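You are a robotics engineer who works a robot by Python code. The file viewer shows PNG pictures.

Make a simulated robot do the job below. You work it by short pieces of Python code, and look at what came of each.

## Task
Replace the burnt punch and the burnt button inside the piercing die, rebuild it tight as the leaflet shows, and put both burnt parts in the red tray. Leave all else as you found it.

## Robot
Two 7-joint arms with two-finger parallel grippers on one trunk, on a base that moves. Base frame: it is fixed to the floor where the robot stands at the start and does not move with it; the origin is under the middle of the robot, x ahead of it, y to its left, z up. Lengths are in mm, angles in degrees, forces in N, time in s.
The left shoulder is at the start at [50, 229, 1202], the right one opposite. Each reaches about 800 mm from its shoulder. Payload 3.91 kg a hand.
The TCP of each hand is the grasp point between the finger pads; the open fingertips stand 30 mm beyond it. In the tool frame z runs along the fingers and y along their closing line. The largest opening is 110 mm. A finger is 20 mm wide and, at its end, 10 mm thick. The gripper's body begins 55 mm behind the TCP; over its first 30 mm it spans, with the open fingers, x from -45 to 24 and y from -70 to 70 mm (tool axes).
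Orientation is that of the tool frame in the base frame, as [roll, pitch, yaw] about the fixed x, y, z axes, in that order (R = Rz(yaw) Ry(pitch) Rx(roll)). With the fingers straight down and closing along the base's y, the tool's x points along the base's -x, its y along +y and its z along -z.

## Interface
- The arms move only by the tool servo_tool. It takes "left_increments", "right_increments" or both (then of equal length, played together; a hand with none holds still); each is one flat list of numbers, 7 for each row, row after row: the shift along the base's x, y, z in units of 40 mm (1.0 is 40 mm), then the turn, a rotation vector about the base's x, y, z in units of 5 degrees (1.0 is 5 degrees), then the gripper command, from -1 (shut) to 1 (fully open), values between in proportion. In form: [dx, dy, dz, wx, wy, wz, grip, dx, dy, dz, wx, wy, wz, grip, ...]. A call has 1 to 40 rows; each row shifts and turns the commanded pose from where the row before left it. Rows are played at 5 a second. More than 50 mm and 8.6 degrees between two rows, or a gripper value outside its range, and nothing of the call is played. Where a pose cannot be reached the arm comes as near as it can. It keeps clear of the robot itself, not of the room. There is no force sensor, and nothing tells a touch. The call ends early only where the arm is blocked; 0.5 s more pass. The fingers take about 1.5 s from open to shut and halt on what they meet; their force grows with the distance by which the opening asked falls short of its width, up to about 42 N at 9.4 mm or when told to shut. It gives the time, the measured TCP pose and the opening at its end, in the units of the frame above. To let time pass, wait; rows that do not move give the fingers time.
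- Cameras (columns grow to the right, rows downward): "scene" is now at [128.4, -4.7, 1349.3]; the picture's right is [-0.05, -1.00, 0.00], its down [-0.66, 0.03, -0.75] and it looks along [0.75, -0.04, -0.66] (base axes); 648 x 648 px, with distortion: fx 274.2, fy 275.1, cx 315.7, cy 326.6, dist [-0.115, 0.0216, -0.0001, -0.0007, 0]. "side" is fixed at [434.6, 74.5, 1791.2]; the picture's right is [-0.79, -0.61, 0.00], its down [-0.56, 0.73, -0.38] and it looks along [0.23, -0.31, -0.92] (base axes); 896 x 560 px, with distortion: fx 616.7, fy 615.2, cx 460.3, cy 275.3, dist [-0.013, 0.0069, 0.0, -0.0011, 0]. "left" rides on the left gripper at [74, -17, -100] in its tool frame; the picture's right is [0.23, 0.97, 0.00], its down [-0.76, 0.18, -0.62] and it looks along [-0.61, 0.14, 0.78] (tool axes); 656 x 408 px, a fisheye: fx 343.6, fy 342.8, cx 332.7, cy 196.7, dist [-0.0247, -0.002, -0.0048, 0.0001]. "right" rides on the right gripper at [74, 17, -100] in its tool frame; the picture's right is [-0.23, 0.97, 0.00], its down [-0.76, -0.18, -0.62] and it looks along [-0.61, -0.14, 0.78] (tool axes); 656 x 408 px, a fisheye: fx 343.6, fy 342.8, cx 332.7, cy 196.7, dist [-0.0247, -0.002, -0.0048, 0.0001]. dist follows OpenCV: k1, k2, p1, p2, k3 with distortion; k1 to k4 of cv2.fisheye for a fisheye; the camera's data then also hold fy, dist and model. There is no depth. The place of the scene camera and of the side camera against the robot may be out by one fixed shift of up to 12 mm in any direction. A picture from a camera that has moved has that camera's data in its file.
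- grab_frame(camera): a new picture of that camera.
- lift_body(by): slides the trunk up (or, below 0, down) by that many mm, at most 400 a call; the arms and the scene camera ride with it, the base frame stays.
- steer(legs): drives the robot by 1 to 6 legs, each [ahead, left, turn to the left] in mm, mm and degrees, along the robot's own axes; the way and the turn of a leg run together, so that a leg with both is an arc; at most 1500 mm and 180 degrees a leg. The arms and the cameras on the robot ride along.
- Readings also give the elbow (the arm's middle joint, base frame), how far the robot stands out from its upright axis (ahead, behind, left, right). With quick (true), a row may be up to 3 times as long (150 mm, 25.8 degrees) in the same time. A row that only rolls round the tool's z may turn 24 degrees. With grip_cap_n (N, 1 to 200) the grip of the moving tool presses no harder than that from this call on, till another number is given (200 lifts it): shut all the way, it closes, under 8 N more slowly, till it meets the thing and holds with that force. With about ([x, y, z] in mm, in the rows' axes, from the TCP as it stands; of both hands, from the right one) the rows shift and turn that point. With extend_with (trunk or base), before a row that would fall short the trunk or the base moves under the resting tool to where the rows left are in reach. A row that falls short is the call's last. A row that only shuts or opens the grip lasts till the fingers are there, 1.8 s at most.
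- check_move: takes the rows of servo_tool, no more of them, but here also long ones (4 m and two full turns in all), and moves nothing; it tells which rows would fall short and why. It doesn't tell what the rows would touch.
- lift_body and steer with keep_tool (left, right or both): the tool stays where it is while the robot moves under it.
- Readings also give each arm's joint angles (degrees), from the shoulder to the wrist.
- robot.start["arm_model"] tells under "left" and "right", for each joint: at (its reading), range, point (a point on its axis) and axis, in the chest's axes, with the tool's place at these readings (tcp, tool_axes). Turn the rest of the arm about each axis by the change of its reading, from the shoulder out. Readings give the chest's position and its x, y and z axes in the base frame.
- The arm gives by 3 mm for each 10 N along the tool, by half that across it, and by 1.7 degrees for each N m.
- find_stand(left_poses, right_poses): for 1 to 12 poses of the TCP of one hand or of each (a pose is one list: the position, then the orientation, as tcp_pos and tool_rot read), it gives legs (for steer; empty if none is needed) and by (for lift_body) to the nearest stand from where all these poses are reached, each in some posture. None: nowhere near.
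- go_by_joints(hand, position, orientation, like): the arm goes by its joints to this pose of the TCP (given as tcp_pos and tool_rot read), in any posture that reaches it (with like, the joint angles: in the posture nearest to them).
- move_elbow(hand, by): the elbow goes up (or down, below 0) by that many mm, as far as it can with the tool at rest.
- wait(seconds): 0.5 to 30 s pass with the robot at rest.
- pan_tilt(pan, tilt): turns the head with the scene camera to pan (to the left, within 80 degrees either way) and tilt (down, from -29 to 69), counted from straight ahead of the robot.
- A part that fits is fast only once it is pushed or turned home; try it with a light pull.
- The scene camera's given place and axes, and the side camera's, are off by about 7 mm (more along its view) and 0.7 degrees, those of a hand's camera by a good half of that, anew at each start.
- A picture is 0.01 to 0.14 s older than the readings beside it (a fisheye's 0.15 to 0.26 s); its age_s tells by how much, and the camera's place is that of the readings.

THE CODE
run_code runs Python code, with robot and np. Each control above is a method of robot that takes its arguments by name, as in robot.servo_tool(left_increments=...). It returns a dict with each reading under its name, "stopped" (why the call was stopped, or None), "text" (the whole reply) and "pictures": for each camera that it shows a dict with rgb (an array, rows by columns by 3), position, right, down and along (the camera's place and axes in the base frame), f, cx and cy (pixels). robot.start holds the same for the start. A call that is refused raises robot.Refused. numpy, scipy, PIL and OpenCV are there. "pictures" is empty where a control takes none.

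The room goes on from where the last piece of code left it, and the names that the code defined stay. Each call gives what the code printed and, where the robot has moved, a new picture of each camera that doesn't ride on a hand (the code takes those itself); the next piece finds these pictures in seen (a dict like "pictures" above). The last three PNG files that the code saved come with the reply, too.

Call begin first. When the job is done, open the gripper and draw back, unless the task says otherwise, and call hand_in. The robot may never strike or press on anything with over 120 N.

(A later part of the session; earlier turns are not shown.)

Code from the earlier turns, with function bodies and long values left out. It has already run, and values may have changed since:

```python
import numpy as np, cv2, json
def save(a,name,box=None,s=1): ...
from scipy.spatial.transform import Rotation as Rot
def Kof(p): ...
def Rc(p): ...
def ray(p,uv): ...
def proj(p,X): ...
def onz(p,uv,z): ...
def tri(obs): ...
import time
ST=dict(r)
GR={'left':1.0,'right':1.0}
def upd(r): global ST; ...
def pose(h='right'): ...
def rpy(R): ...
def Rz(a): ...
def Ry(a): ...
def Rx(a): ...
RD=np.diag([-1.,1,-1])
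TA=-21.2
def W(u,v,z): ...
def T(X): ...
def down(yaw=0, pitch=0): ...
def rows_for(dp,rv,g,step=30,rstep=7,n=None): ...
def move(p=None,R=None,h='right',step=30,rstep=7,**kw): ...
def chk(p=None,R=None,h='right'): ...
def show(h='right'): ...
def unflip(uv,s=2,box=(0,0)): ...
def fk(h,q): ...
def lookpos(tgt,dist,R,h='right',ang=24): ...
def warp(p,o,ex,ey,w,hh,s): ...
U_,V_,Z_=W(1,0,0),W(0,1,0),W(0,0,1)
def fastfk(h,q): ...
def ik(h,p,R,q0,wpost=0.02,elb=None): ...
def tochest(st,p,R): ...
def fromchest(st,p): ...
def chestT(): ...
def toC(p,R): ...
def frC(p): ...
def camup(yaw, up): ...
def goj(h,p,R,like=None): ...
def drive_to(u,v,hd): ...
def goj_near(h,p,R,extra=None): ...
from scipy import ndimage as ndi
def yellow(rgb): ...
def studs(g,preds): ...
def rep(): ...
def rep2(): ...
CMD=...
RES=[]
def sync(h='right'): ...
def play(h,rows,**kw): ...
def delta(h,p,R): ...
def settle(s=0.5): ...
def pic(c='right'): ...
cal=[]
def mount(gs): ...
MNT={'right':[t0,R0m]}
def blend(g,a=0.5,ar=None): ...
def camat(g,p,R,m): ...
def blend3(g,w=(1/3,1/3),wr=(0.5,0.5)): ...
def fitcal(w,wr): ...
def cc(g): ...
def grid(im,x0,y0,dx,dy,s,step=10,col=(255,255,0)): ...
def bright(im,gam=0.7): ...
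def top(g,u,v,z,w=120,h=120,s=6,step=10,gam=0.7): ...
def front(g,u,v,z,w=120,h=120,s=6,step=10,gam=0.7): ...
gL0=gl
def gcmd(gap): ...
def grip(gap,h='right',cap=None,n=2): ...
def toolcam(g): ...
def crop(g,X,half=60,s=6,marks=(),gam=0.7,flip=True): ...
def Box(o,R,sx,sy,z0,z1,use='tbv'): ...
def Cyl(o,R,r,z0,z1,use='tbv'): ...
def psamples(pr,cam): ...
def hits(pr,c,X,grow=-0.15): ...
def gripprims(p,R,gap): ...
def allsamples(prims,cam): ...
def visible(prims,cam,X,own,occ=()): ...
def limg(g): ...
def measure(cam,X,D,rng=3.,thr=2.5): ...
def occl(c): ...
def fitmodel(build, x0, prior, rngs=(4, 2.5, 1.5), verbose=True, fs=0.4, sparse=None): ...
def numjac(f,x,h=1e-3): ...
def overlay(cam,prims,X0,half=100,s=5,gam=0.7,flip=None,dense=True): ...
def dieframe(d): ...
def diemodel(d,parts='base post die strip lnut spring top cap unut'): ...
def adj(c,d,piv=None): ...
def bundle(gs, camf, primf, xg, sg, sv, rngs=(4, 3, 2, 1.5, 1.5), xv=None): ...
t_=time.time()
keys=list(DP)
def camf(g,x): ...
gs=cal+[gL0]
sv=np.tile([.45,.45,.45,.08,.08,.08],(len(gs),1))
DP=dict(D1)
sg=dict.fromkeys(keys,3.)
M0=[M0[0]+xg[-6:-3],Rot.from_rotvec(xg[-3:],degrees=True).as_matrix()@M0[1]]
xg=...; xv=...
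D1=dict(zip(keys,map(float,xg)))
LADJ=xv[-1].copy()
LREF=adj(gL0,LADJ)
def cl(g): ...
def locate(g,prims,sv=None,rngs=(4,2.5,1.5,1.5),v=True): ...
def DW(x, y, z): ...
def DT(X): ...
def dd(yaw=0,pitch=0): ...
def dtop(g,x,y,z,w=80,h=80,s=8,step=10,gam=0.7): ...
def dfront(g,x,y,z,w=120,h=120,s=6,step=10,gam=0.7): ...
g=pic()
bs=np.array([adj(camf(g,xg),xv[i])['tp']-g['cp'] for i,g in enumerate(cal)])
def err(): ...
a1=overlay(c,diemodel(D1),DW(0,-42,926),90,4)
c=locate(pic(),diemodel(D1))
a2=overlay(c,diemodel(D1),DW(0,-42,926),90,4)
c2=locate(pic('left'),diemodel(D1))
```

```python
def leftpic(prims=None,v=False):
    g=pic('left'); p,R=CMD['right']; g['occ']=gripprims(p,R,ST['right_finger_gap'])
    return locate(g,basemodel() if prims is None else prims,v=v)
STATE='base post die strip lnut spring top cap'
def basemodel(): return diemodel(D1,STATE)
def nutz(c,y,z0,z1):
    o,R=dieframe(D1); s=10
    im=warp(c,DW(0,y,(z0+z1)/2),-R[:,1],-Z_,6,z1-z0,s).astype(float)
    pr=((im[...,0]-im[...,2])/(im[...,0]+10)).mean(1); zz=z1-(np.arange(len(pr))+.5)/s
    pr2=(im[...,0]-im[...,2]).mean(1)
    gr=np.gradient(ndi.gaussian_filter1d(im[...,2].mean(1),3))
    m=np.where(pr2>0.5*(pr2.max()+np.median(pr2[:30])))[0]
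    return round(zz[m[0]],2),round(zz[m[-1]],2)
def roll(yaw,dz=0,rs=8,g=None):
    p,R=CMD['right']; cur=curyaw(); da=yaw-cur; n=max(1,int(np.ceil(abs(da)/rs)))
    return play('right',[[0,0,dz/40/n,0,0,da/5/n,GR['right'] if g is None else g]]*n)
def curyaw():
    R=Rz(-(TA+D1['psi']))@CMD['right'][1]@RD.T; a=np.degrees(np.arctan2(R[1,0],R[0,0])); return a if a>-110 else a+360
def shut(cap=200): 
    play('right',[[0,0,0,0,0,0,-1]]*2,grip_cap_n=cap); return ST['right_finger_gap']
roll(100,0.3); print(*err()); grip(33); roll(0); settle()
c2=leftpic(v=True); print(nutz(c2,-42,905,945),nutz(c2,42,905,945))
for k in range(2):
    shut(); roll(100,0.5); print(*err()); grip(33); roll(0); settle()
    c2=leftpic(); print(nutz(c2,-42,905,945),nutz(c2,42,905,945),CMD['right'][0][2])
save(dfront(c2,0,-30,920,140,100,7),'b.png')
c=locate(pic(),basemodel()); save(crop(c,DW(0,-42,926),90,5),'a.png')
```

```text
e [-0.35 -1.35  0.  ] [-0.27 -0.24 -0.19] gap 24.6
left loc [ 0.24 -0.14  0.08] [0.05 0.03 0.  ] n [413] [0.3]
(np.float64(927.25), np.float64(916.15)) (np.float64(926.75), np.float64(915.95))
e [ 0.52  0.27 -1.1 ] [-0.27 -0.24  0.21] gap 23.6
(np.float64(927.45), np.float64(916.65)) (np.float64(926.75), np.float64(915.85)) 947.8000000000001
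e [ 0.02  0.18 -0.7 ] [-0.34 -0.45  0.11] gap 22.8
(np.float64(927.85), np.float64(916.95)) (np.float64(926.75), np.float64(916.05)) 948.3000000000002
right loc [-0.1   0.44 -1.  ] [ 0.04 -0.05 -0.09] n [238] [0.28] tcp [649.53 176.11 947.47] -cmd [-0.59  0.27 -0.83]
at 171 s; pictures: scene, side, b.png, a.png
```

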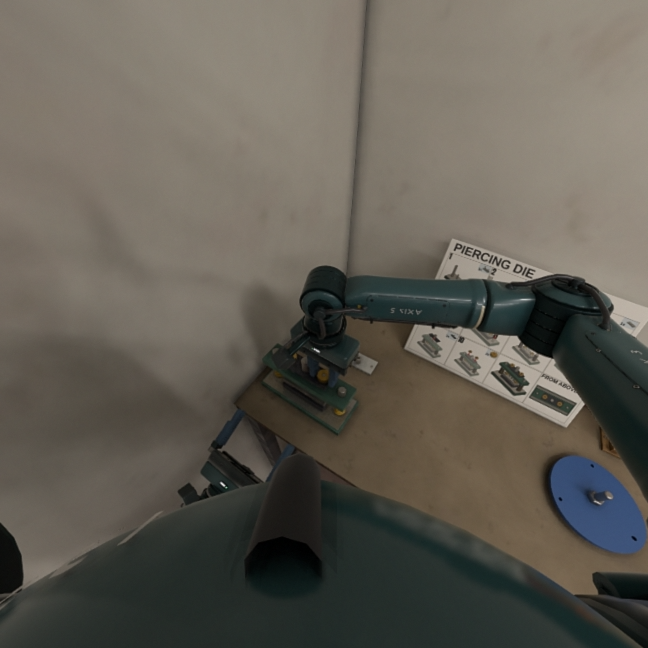

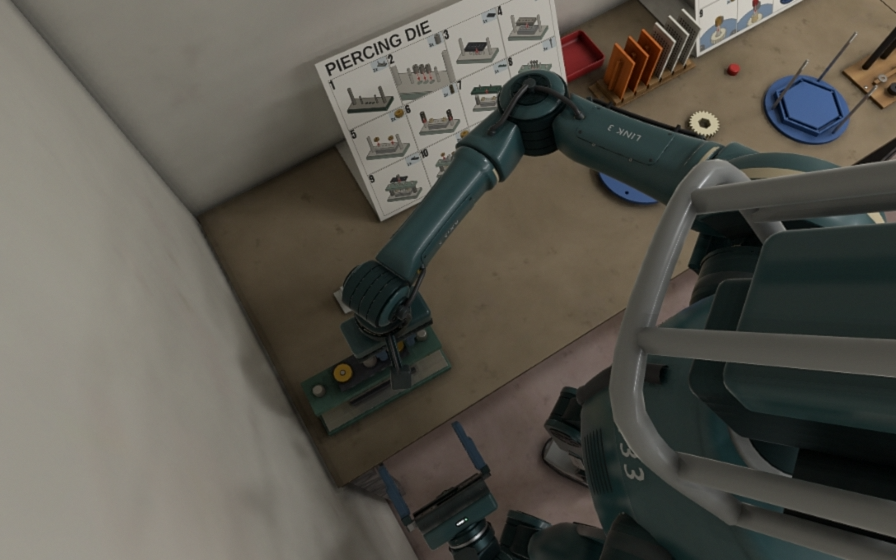

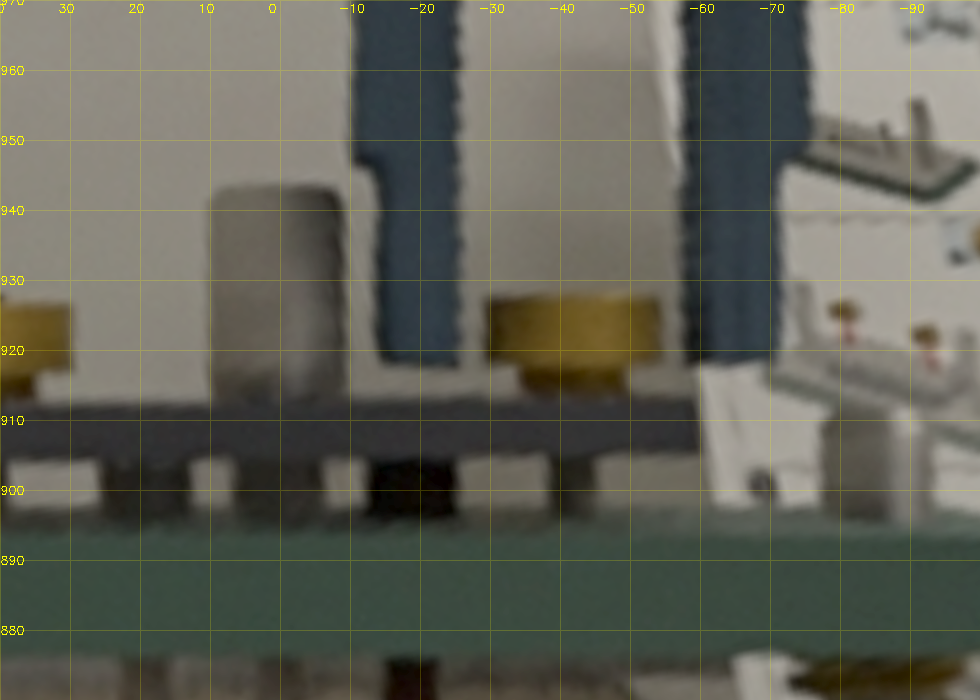

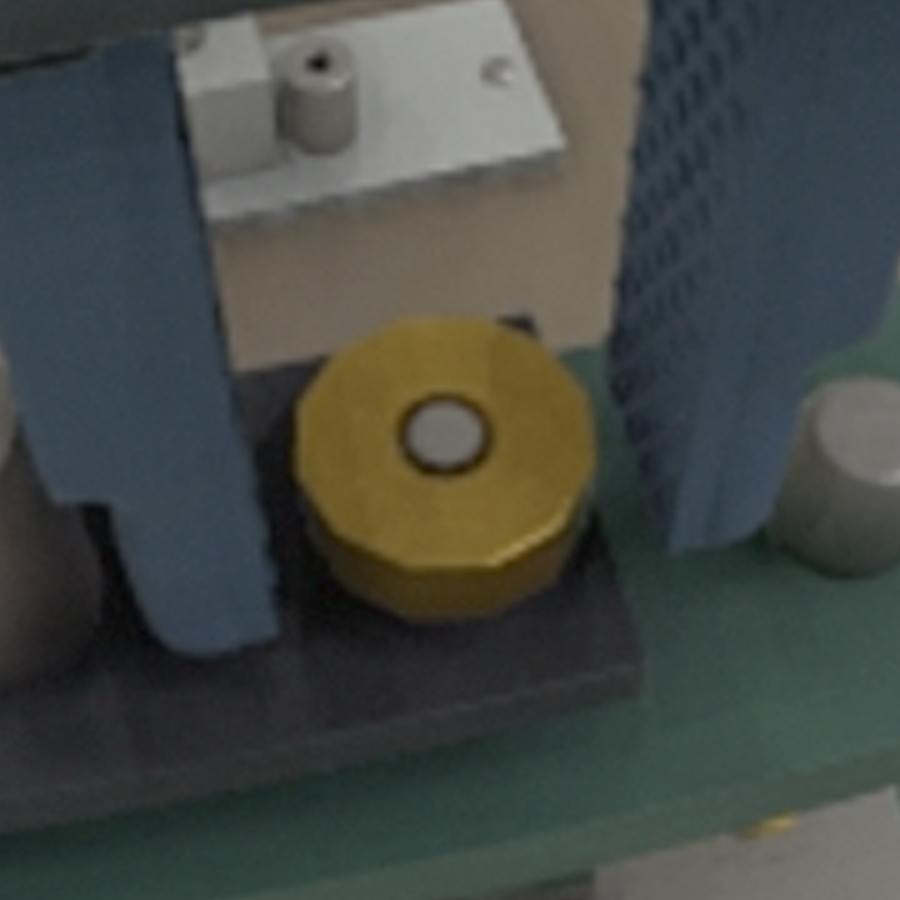

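```python
def nz(y,z0=905,z1=950):
    c=leftpic(); a=nutz(c,y,z0,z1); nz.c=c; return float(a[0]),float(a[1])
t_=time.time(); turns=300
for k in range(8):
    zt_=nz(-42)[0]
    move(DW(0,-42,zt_+20.3),None); roll(-20,rs=20)
    shut(); roll(100,0.9,rs=12); e=err(); grip(33); roll(0,rs=20); settle(); turns+=120
    print(turns,nz(-42),*e,round(time.time()-t_),ST['t'])
save(dfront(nz.c,0,-30,920,140,100,7),'b.png')
c=locate(pic(),basemodel()); save(crop(c,DW(0,-42,926),90,5),'a.png')
```

```text
420 (928.35, 917.35) e [-0.25 -0.78 -2.15] [-0.05 -0.31  0.41] gap 24.6 25 178.3
540 (928.55, 917.65) e [-0.35  0.58 -1.05] [-0.25 -0.34  0.31] gap 24.6 45 185.4
660 (929.15, 918.25) e [-0.58 -0.48 -2.05] [-0.28 -0.14  0.41] gap 23.3 66 192.8
780 (929.65, 918.85) e [ 0.19  0.03 -0.65] [-0.25 -0.34  0.21] gap 24.5 84 199.8
900 (930.05, 919.05) e [-0.31  0.48 -1.35] [-0.24 -0.44  0.31] gap 24.7 102 206.5
1020 (930.45, 919.35) e [-0.11  0.24 -2.55] [-0.18 -0.13  0.21] gap 23.3 119 213.8
1140 (930.95, 919.35) e [-1.27 -0.64 -0.95] [-0.18 -0.13  0.21] gap 24.2 138 220.9
1260 (931.35, 919.15) e [-0.39 -0.41 -1.35] [-0.14 -0.43  0.31] gap 24.9 159 228.2
right loc [-0.11  0.06 -0.24] [ 0.08  0.   -0.05] n [238] [0.34] tcp [650.04 176.25 952.05] -cmd [-0.08  0.41 -0.1 ]
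at 228 s; pictures: scene, side, b.png, a.png
```

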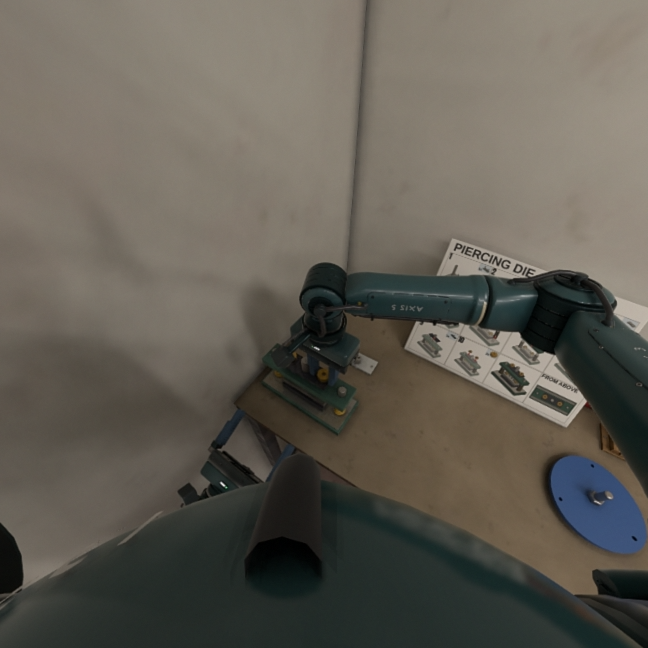

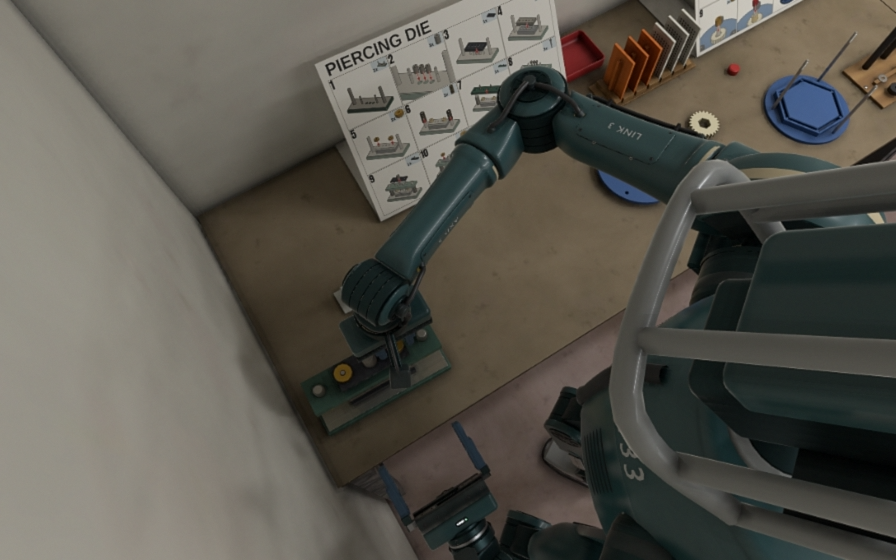

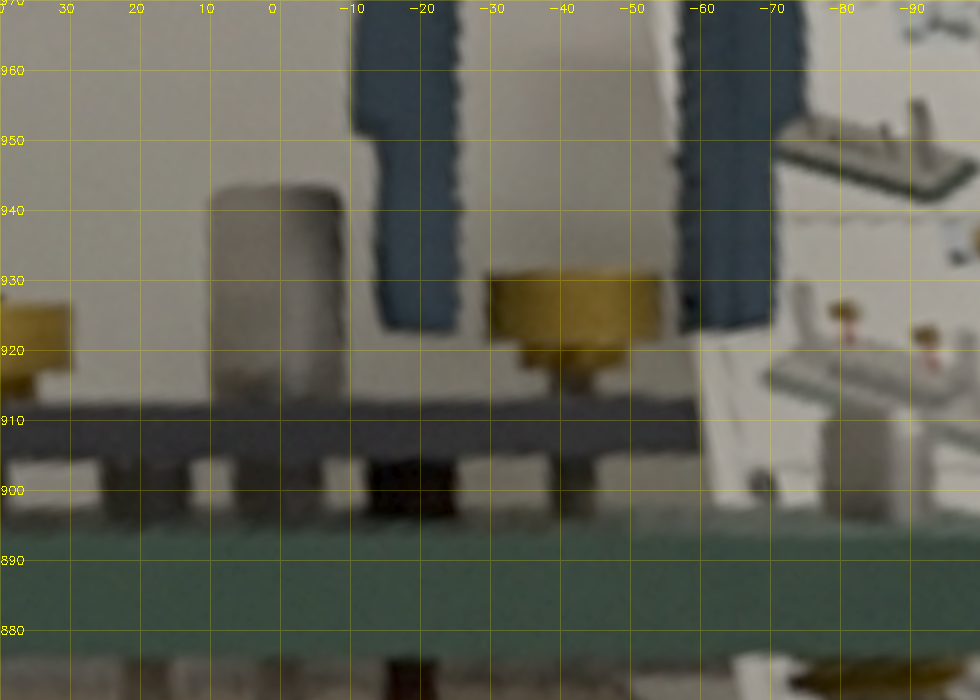

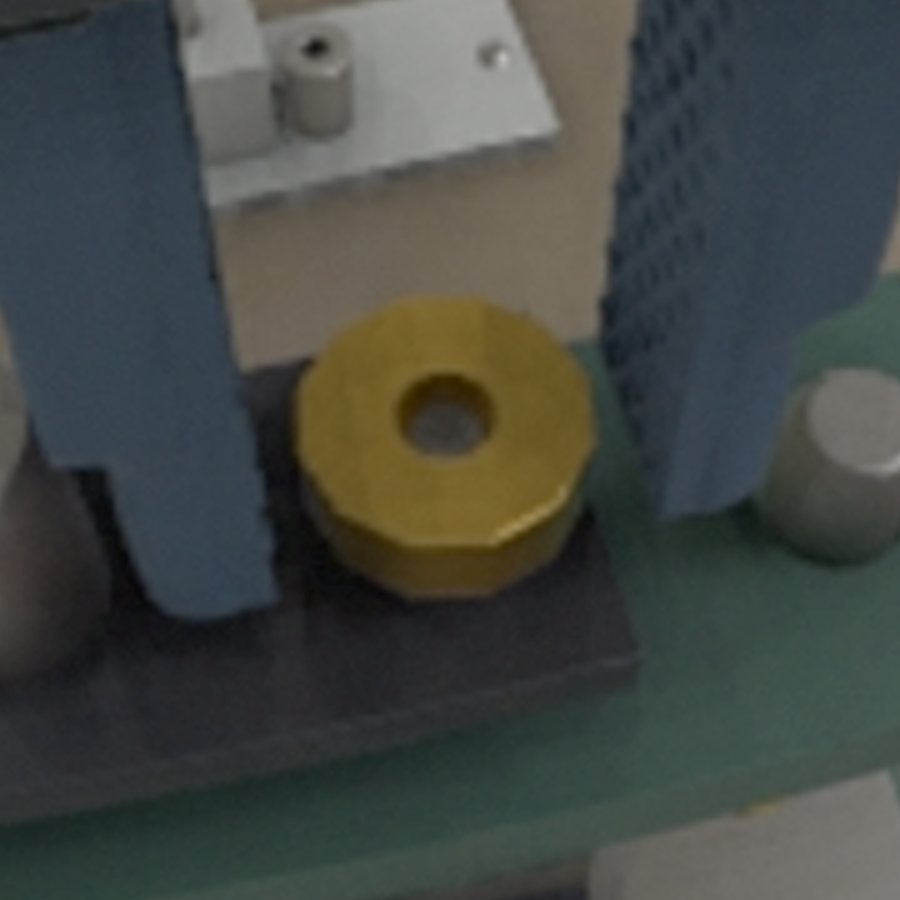

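```python
PITCH=1.25
def rollrows(da,dz,g,rs):
    n=max(1,int(np.ceil(abs(da)/rs))); return [[0,0,dz/40/n,0,0,da/5/n,g]]*n
def stroke(y,ztop,a0,a1,extra=0.,opn=33,release=True,cap=200,rs=15,x=0):
    # fingers open round the nut (top at ztop); turn from a0 to a1
    go=gcmd(opn); dp,_=delta('right',DW(x,y,ztop+20.3),None); rows=[]
    if np.linalg.norm(dp)>0.05: rows+=rows_for(dp,np.zeros(3),go)
    da=a0-curyaw()
    if abs(da)>0.1: rows+=rollrows(da,0,go,22)+[[0,0,0,0,0,0,go]]
    rows+=[[0,0,0,0,0,0,-1]]+rollrows(a1-a0,(a1-a0)/360*PITCH+extra,-1,rs)
    play('right',rows,grip_cap_n=cap); e=err()
    if release: play('right',[[0,0,0,0,0,0,go]])
    return e
def unscrew(y,a0,a1,zstop,maxn=12,zr=(905,950),look=0,opn=33):
    z=nz(y,*zr)[0]; hist=[z]
    for k in range(maxn):
        e=stroke(y,z,a0,a1,0.5,opn); roll(look,rs=22); 
        z=nz(y,*zr)[0]; hist.append(z); print(k,z,*e,round(time.time()-t_),ST['t'])
        if z>=zstop: print('near top'); break
        if len(hist)>2 and hist[-1]-hist[-3]<0.35*(a1-a0)/120: print('stall'); break
    return z
t_=time.time()
unscrew(-42,-20,100,938.5,maxn=18)
save(dfront(nz.c,0,-30,920,140,100,7),'b.png')
c=locate(pic(),basemodel()); save(crop(c,DW(0,-42,926),90,5),'a.png')
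```

```text
0 931.75 e [-1.02  0.1  -1.07] [-0.15 -0.33  0.21] gap 23.0 17 233.7
1 932.15 e [-0.63 -0.07 -1.57] [-0.27 -0.24  0.11] gap 24.5 32 238.9
2 931.95 e [ 0.25 -0.69  0.83] [-0.07 -0.21  0.21] gap 24.4 47 244.3
stall
right loc [-0.23  0.07 -0.03] [-0.04  0.01  0.05] n [187] [0.74] tcp [649.47 175.72 953.43] -cmd [-0.65 -0.12  0.06]
at 244 s; pictures: scene, side, b.png, a.png
```

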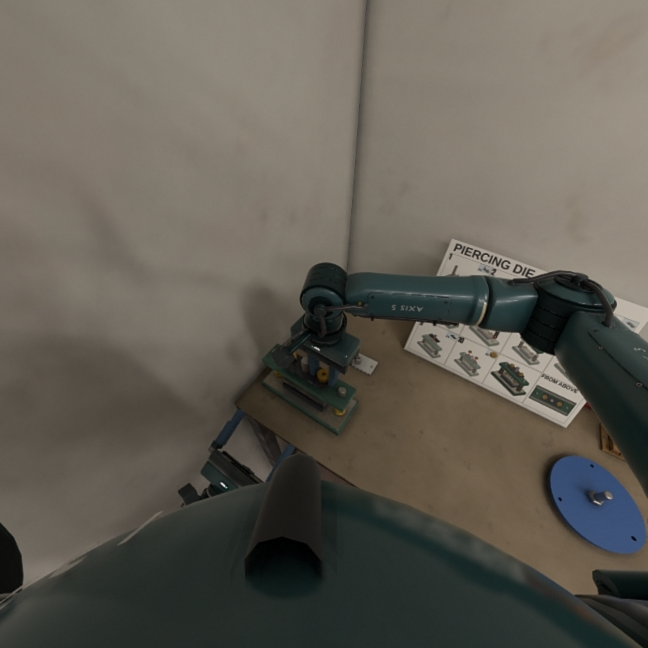

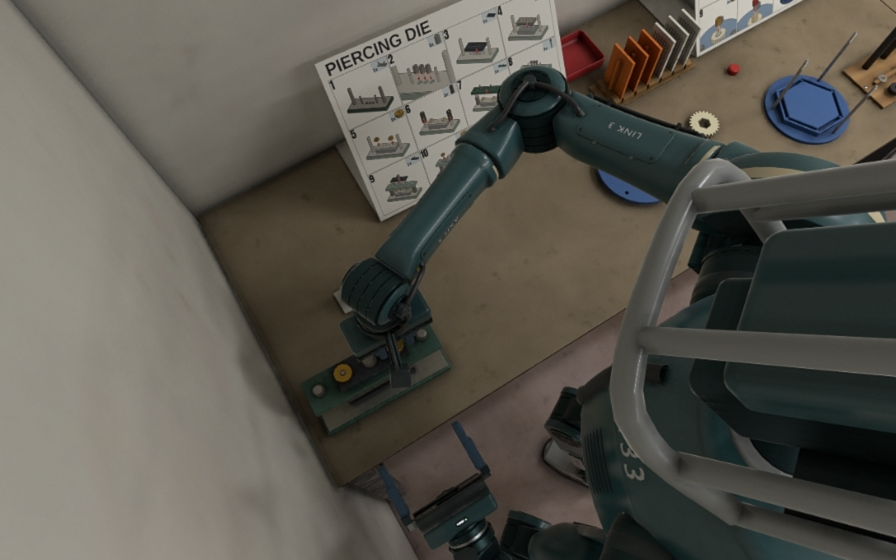

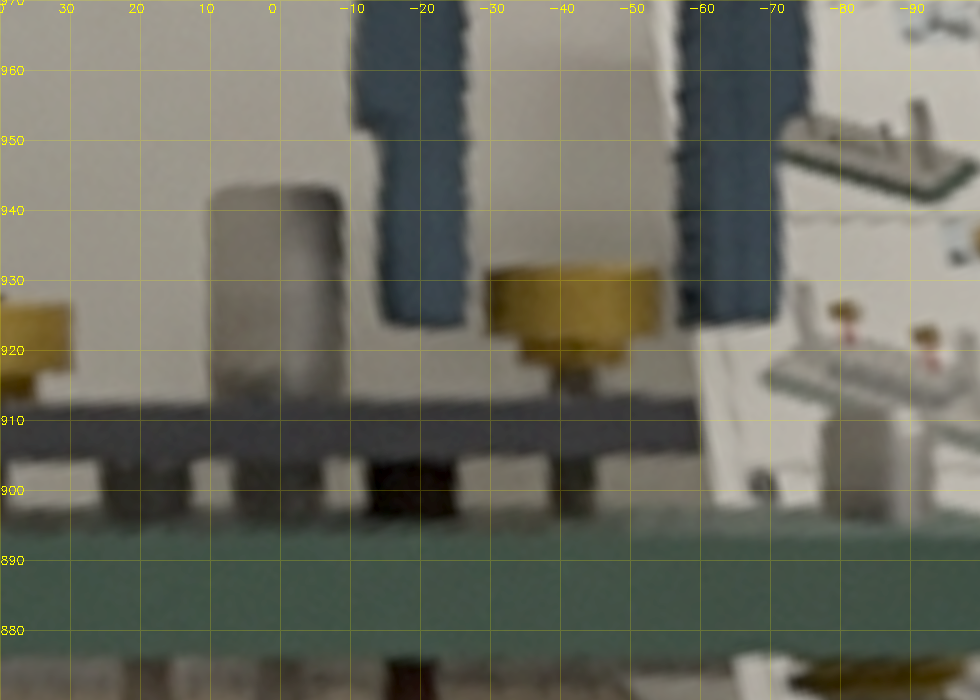

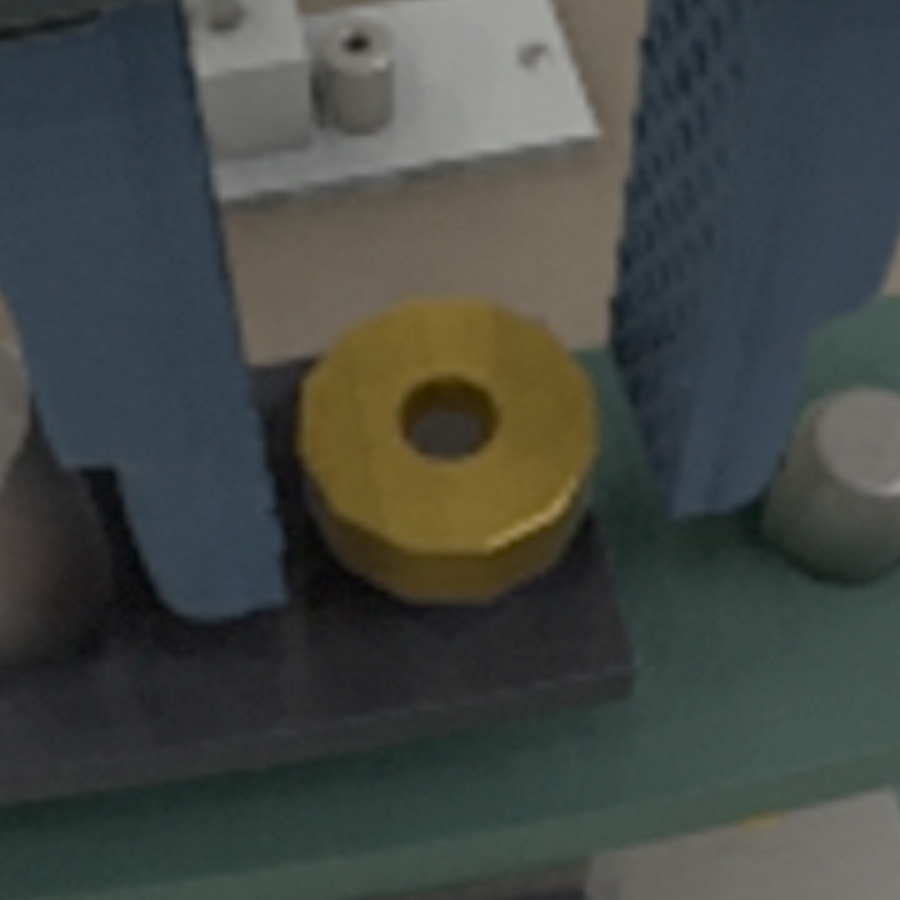

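```python
move(DW(0,-42,951.5),dd(-10)); shut(); roll(0,1.0); move(DW(0,-42,955.5),None,step=2); settle(); print(nz(-42),*err())
z=nz(-42)[0]
if z>934.5:
    move(DW(0,-42,975),None,step=4); settle(); print(nz(-42,905,970),*err())
save(dfront(nz.c,0,-30,930,140,100,7),'b.png')
c=locate(pic(),basemodel()); save(crop(c,DW(0,-42,940),90,5),'a.png')
```

```text
(936.35, 925.45) e [-0.57  0.06 -0.1 ] [-0.2   0.11  0.01] gap 23.8
(957.35, 944.85) e [-1.47  1.    0.5 ] [-0.2   0.11  0.01] gap 23.8
right loc [ 0.09 -0.2  -0.12] [ 0.07  0.01 -0.01] n [267] [0.4] tcp [649.56 176.03 974.68] -cmd [-0.57  0.19 -0.32]
at 250 s; pictures: scene, side, b.png, a.png
```

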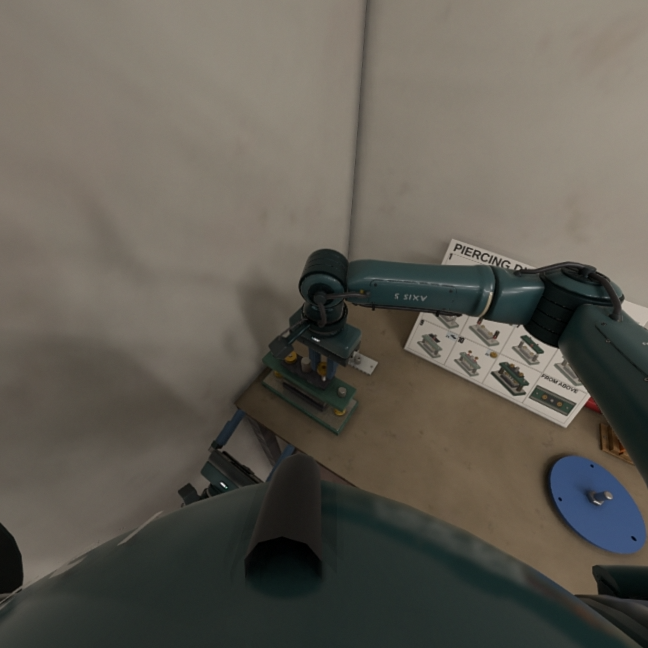

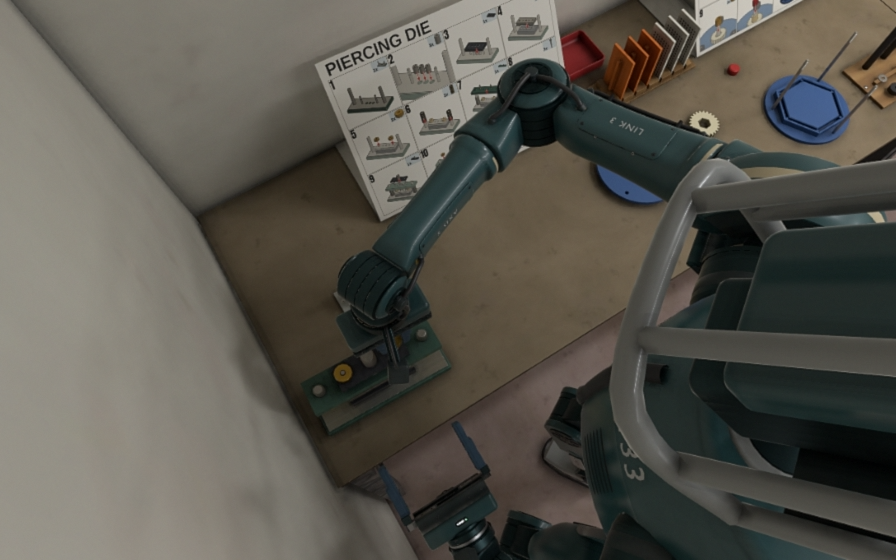

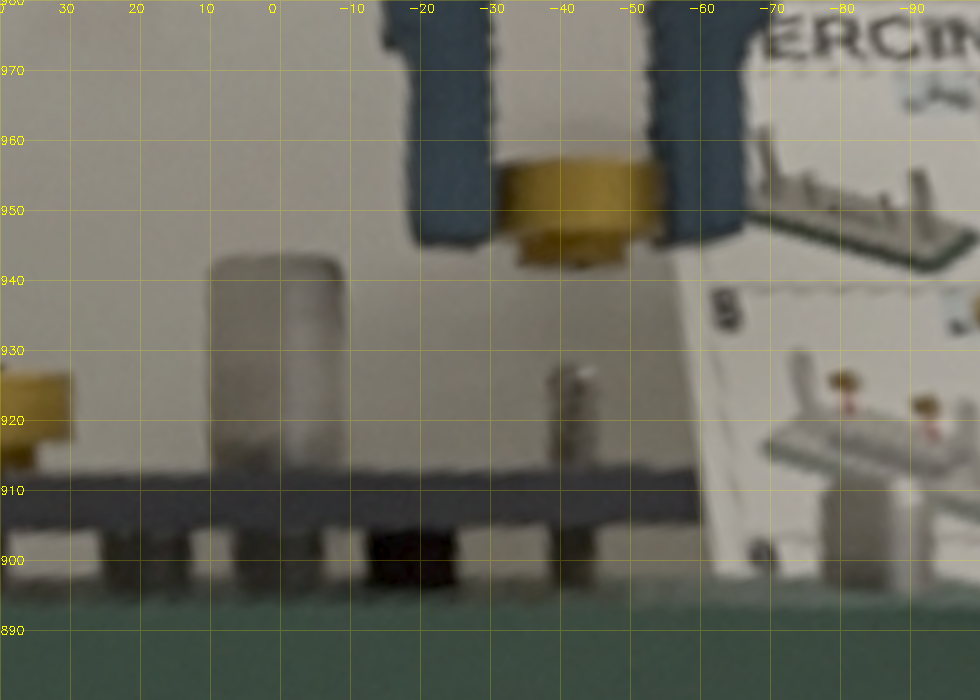

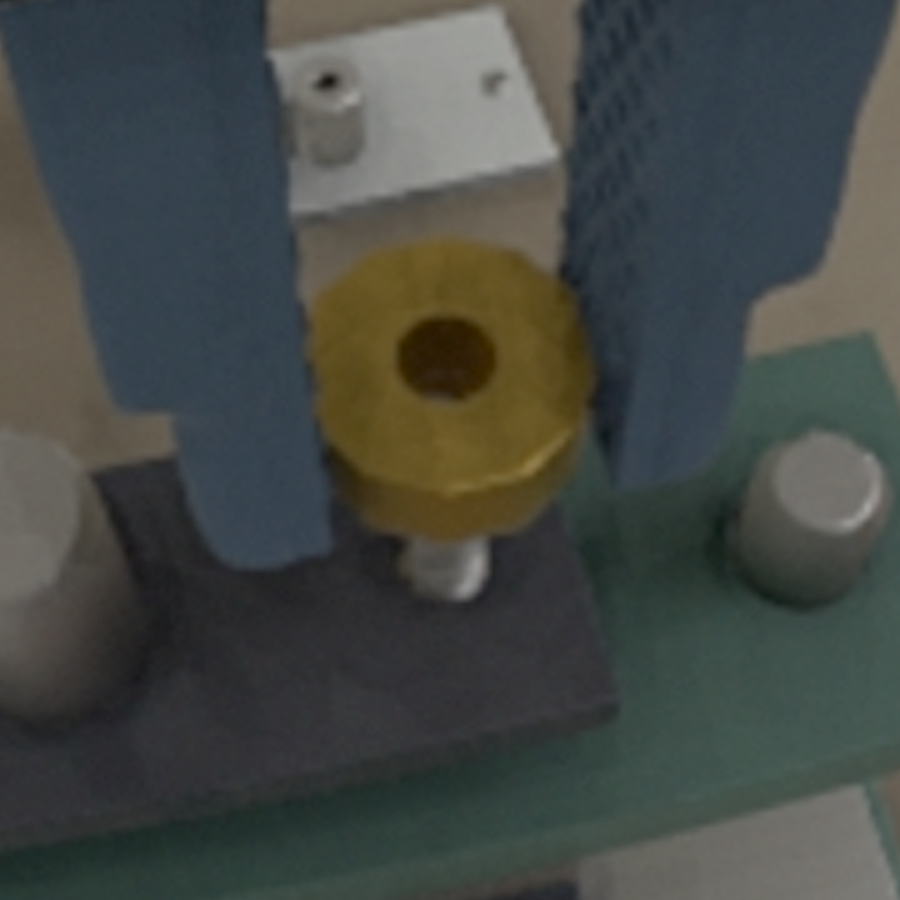

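```python
PARK={}
def via(p,R=None,zsafe=990,step=35):
    c=CMD['right'][0]; p=np.array(p,float)
    if c[2]<zsafe-0.5: move([c[0],c[1],zsafe],None,step=step)
    move([p[0],p[1],max(zsafe,p[2])],R,step=step,rstep=8)
    if p[2]<zsafe: move(p,None,step=step)
via(W(835,40,850),down(0)); show()
move(W(835,40,836),None,step=5); settle(); print(*err())
a1=crop(toolcam(pic()),np.array([0,0,25.]),70,5)
move(W(835,40,832.5),None,step=1.5); settle(); print(*err())
a2=crop(toolcam(pic()),np.array([0,0,25.]),70,5)
save(np.hstack([a1,a2]),'a.png')
```

```text
right uvz [834.98  41.56 847.7 ] rot [-179.7    0.1  158.9] gap 23.8 q [65.9, 39.5, -91.9, 80.2, -106.2, 70.7, -102.9] elb [ 753.38 -223.7  1143.5 ] chest [261.0, -141.1, 1248.0] t 253.5
e [-1.04  0.31 -1.4 ] [-0.3 -0.   0. ] gap 23.8
e [-0.05  0.8  -0.8 ] [-0.3 -0.1 -0. ] gap 23.8
at 256 s; pictures: scene, side, a.png
```

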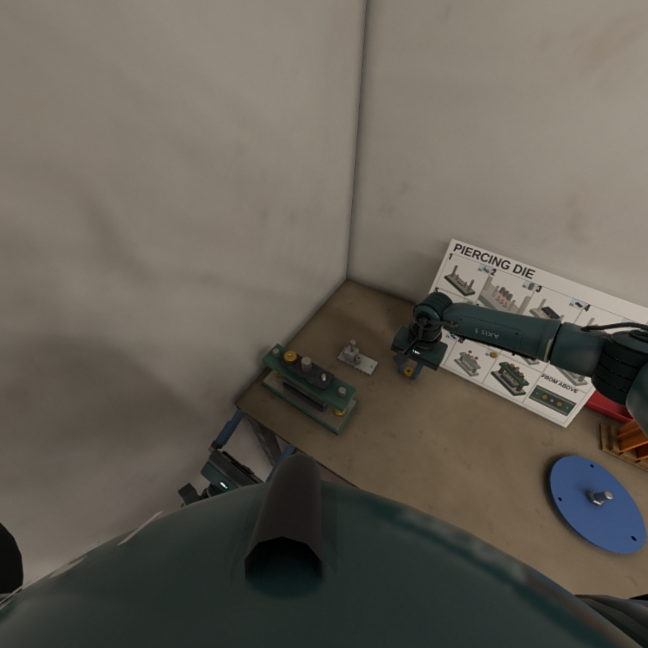

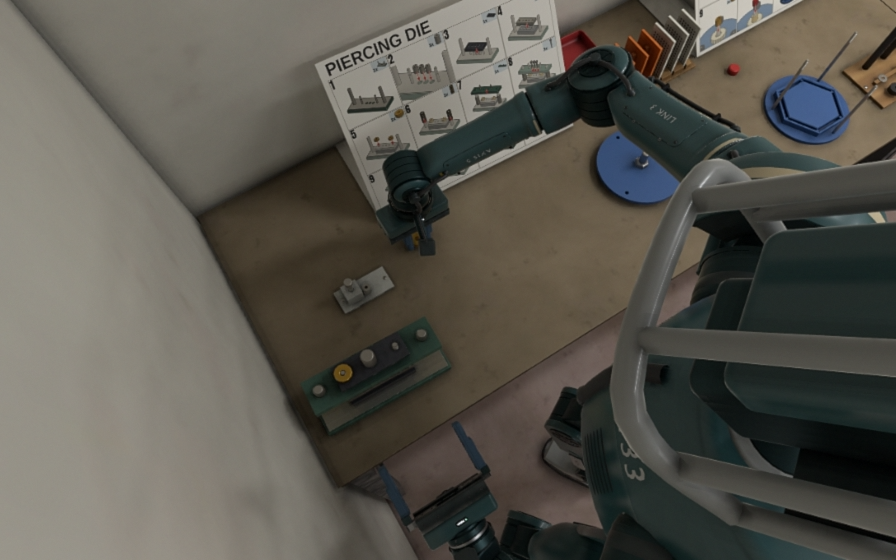

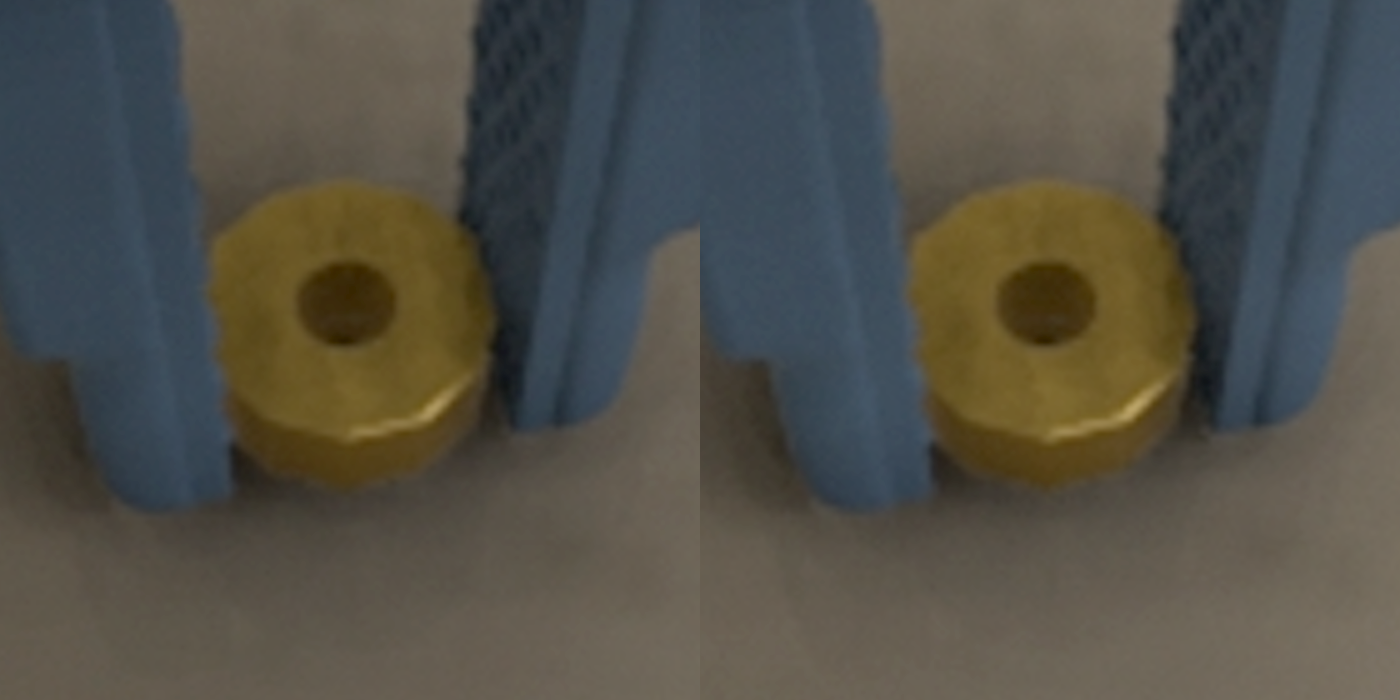

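```python
move(W(835,40,831.8),None,step=1.5); settle(); print(*err())
g0=pic(); grip(36); settle(); g1=pic(); print(*err())
def nutmodel(o,R): return [Cyl(o,R,12.85,-9.6,0),Cyl(o,R,4.2,-0.1,0.01,'t')]
def fit_tool(g,mk,x0,sd,rngs=(5,3,2,1.5),extra=None):
    c=toolcam(g); c['L']=limg(g)
    x,_=bundle([c],lambda g,x:g,lambda x,i:mk(x),x0,sd,[[1e-3]*6],rngs); return x,c
RTD=np.diag([1.,-1,-1])  # part frame (z up) in the tool frame
for g in (g0,g1):
    x,c=fit_tool(g,lambda x:nutmodel(x,RTD),[0,0,19.],[2,2,2]); print(x,bundle.sd[:3],bundle.med)
save(np.hstack([crop(toolcam(g0),np.array([0,0,25.]),70,5),overlay(c,nutmodel(x,RTD),np.array([0,0,25.]),70,5)]),'a.png')
PARK['nutTR']=W(835,40,814.4)
move(W(835,40,900),None)
```

```text
e [-0.05  0.8  -0.1 ] [-0.3 -0.1 -0. ] gap 23.8
e [-1.24  0.01 -0.2 ] [-0.   0.3  0. ] gap 35.5
[-0.6  -0.13 19.33] [0.54 0.16 0.92] [0.18]
[-0.22  0.01 16.64] [0.34 0.1  0.56] [0.19]
at 259 s; pictures: scene, side, a.png
```

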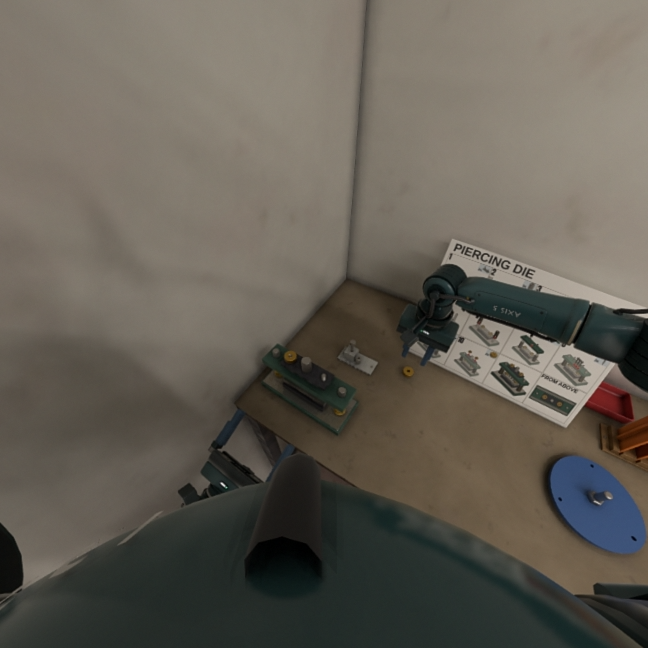

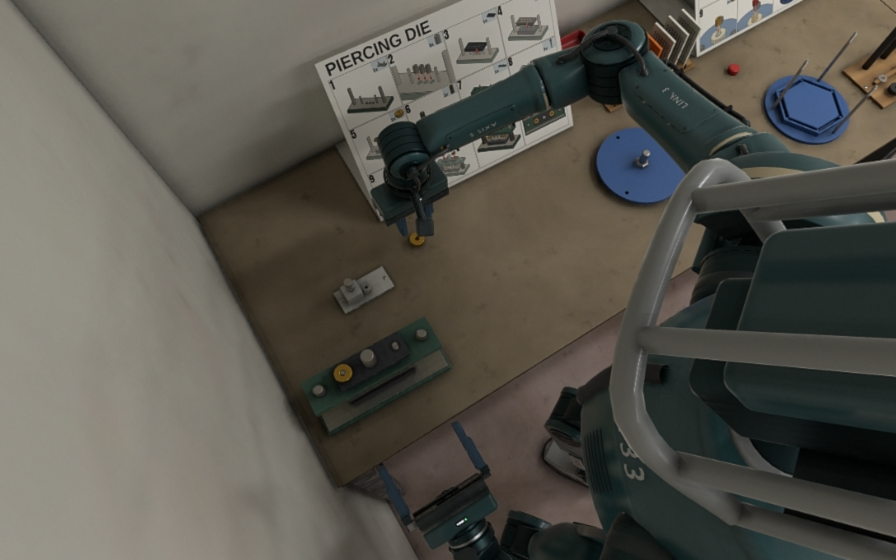

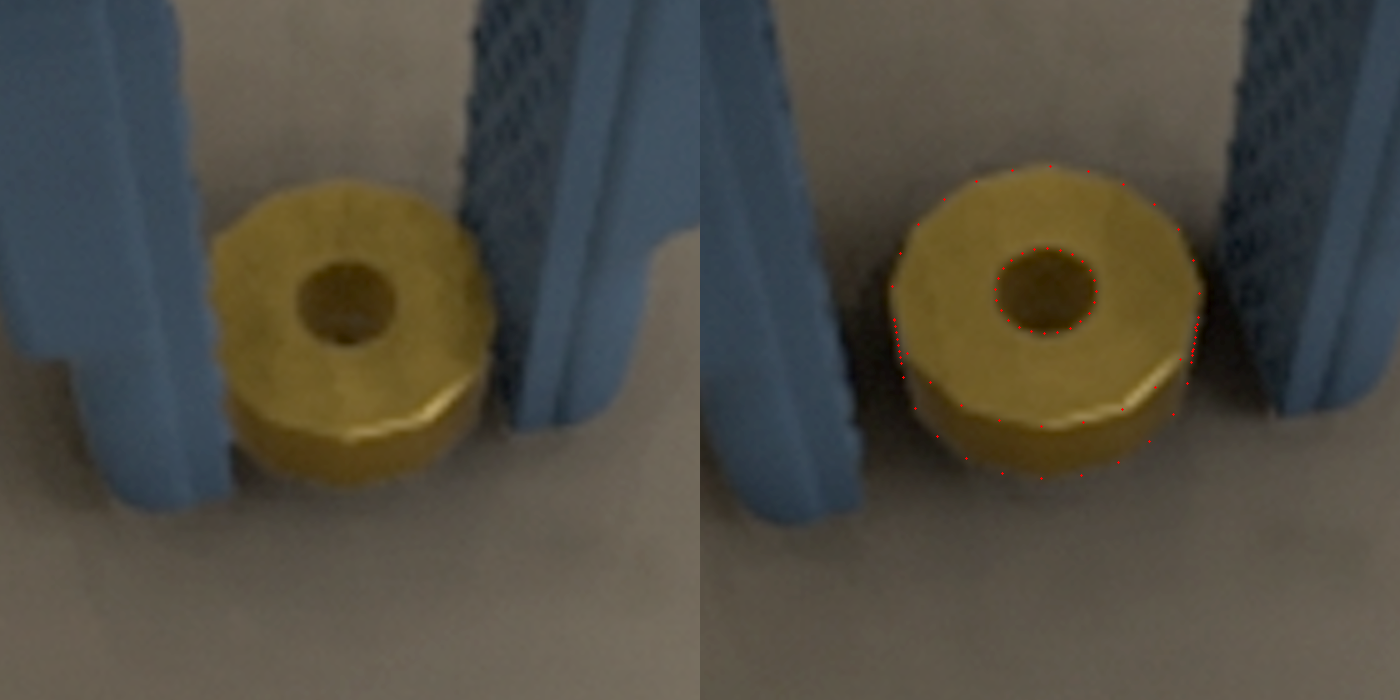

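```python
grip(33); via(DW(0,42,965),dd(0)); settle(); c=locate(pic(),basemodel()); print(DT(c['tp']))
move(DW(0,42,947),None,step=8); settle(); c=locate(pic(),basemodel()); print(DT(c['tp'])); show()
t_=time.time()
def unscrew2(y,a0,a1,n,z,opn=33):
    for k in range(n):
        e=stroke(y,z,a0,a1,0.2,opn); z+=(a1-a0)/360*PITCH; print(k,round(z,2),*e,round(time.time()-t_))
    return z
z=nz(42)[0]; print(z)
z=unscrew2(42,-20,100,6,z); roll(0,rs=22); settle(); print(nz(42))
save(dfront(nz.c,0,30,920,140,100,7),'b.png')
```

```text
right loc [ 1.1   0.59 -0.89] [ 0.06 -0.15 -0.03] n [301] [0.39] tcp [654.07 261.05 963.61] -cmd [ 1.73  1.24 -1.39]
[  1.7   43.28 963.61]
right loc [-0.44  0.08 -0.18] [ 0.1  -0.03 -0.04] n [296] [0.39] tcp [652.02 260.12 945.96] -cmd [-0.32  0.31 -1.04]
[ -0.33  42.3  945.96]
right uvz [652.66 260.23 944.7 ] rot [-179.9    0.1  157.4] gap 33.4 q [75.7, 2.9, -91.3, 74.0, -103.3, 84.3, -73.3] elb [ 710.82  -32.66 1167.9 ] chest [261.0, -141.0, 1248.2] t 266.0
926.75
0 927.17 e [ 0.5  -0.58 -1.02] [ 0.13 -0.18  0.11] gap 23.1 12
1 927.58 e [-0.99 -1.16 -1.08] [-0.24 -0.44  0.21] gap 24.2 20
2 928.0 e [-0.38  0.04 -1.2 ] [-0.24 -0.44  0.11] gap 24.7 31
3 928.42 e [0.28 0.83 0.08] [-0.08 -0.11  0.31] gap 23.0 41
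4 928.83 e [-0.72  1.73 -1.33] [-0.04 -0.41  0.41] gap 24.4 52
5 929.25 e [-0.56  0.51  0.15] [ 0.13 -0.18  0.41] gap 24.3 64
(929.15, 918.35)
at 296 s; pictures: scene, side, b.png
```

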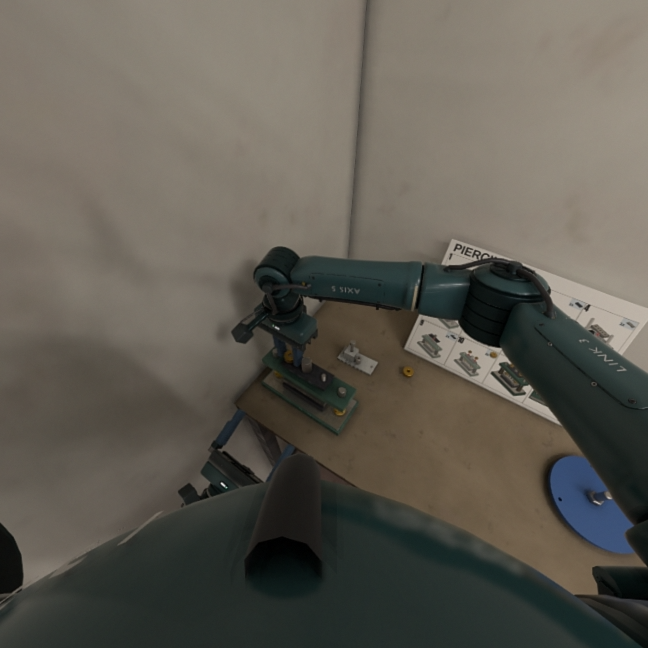

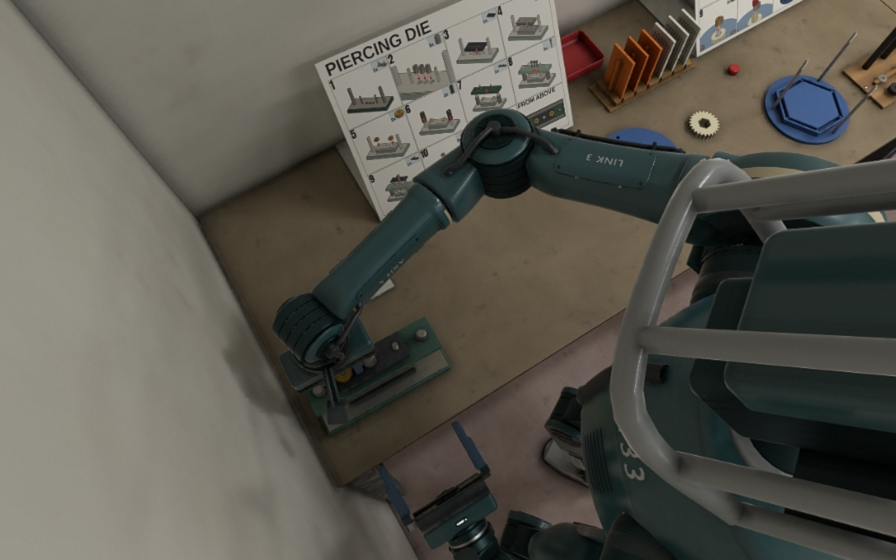

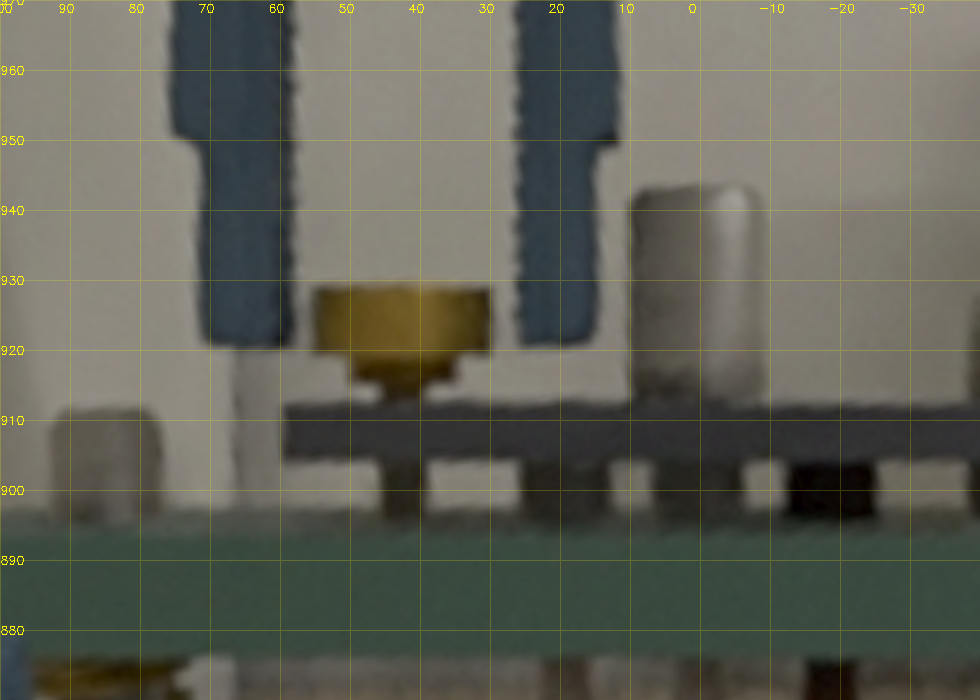

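```python
z=unscrew2(42,-20,100,7,929.2); roll(0,rs=22); settle(); z=nz(42)[0]; print(z)
def liftnut(y,z,zr,zup):
    move(DW(0,y,z+19.8),dd(-10)); shut(); roll(0,1.0); move(DW(0,y,z+24),None,step=2); settle(); z2=nz(y,*zr)[0]; print('after light lift',z2,*err())
    if z2>z+2.3:
        move(DW(0,y,z+45),None,step=4); move(DW(0,y,zup),None); return True
    return False
ok=liftnut(42,z,(905,950),990); print(ok)
settle(); g=pic(); x,c=fit_tool(g,lambda x:nutmodel(x,RTD),[0,0,19.],[2,2,2]); print(x)
save(overlay(c,nutmodel(x,RTD),np.array([0,0,25.]),90,5),'a.png')
```

```text
0 929.62 e [-2.79  0.71 -0.82] [-0.05 -0.31  0.21] gap 23.0 96
1 930.03 e [-1.65 -0.56  0.47] [-0.14 -0.43  0.31] gap 24.6 106
2 930.45 e [-0.4  -1.58  0.15] [-0.35 -0.36  0.41] gap 24.5 117
3 930.87 e [0.9  0.32 0.13] [-0.17 -0.23  0.51] gap 22.9 128
4 931.28 e [-1.27  0.12  1.12] [-0.05 -0.31  0.11] gap 24.5 138
5 931.7 e [-0.64  0.15  0.3 ] [-0.17 -0.23  0.31] gap 24.6 148
6 932.12 e [-0.64  0.15  1.58] [-0.33  0.15  0.01] gap 22.9 157
931.95
after light lift 936.35 e [-2.03  2.08  2.25] [-0.29  0.21 -0.19] gap 24.4
True
[ 0.58  0.07 21.08]
at 338 s; pictures: scene, side, a.png
```

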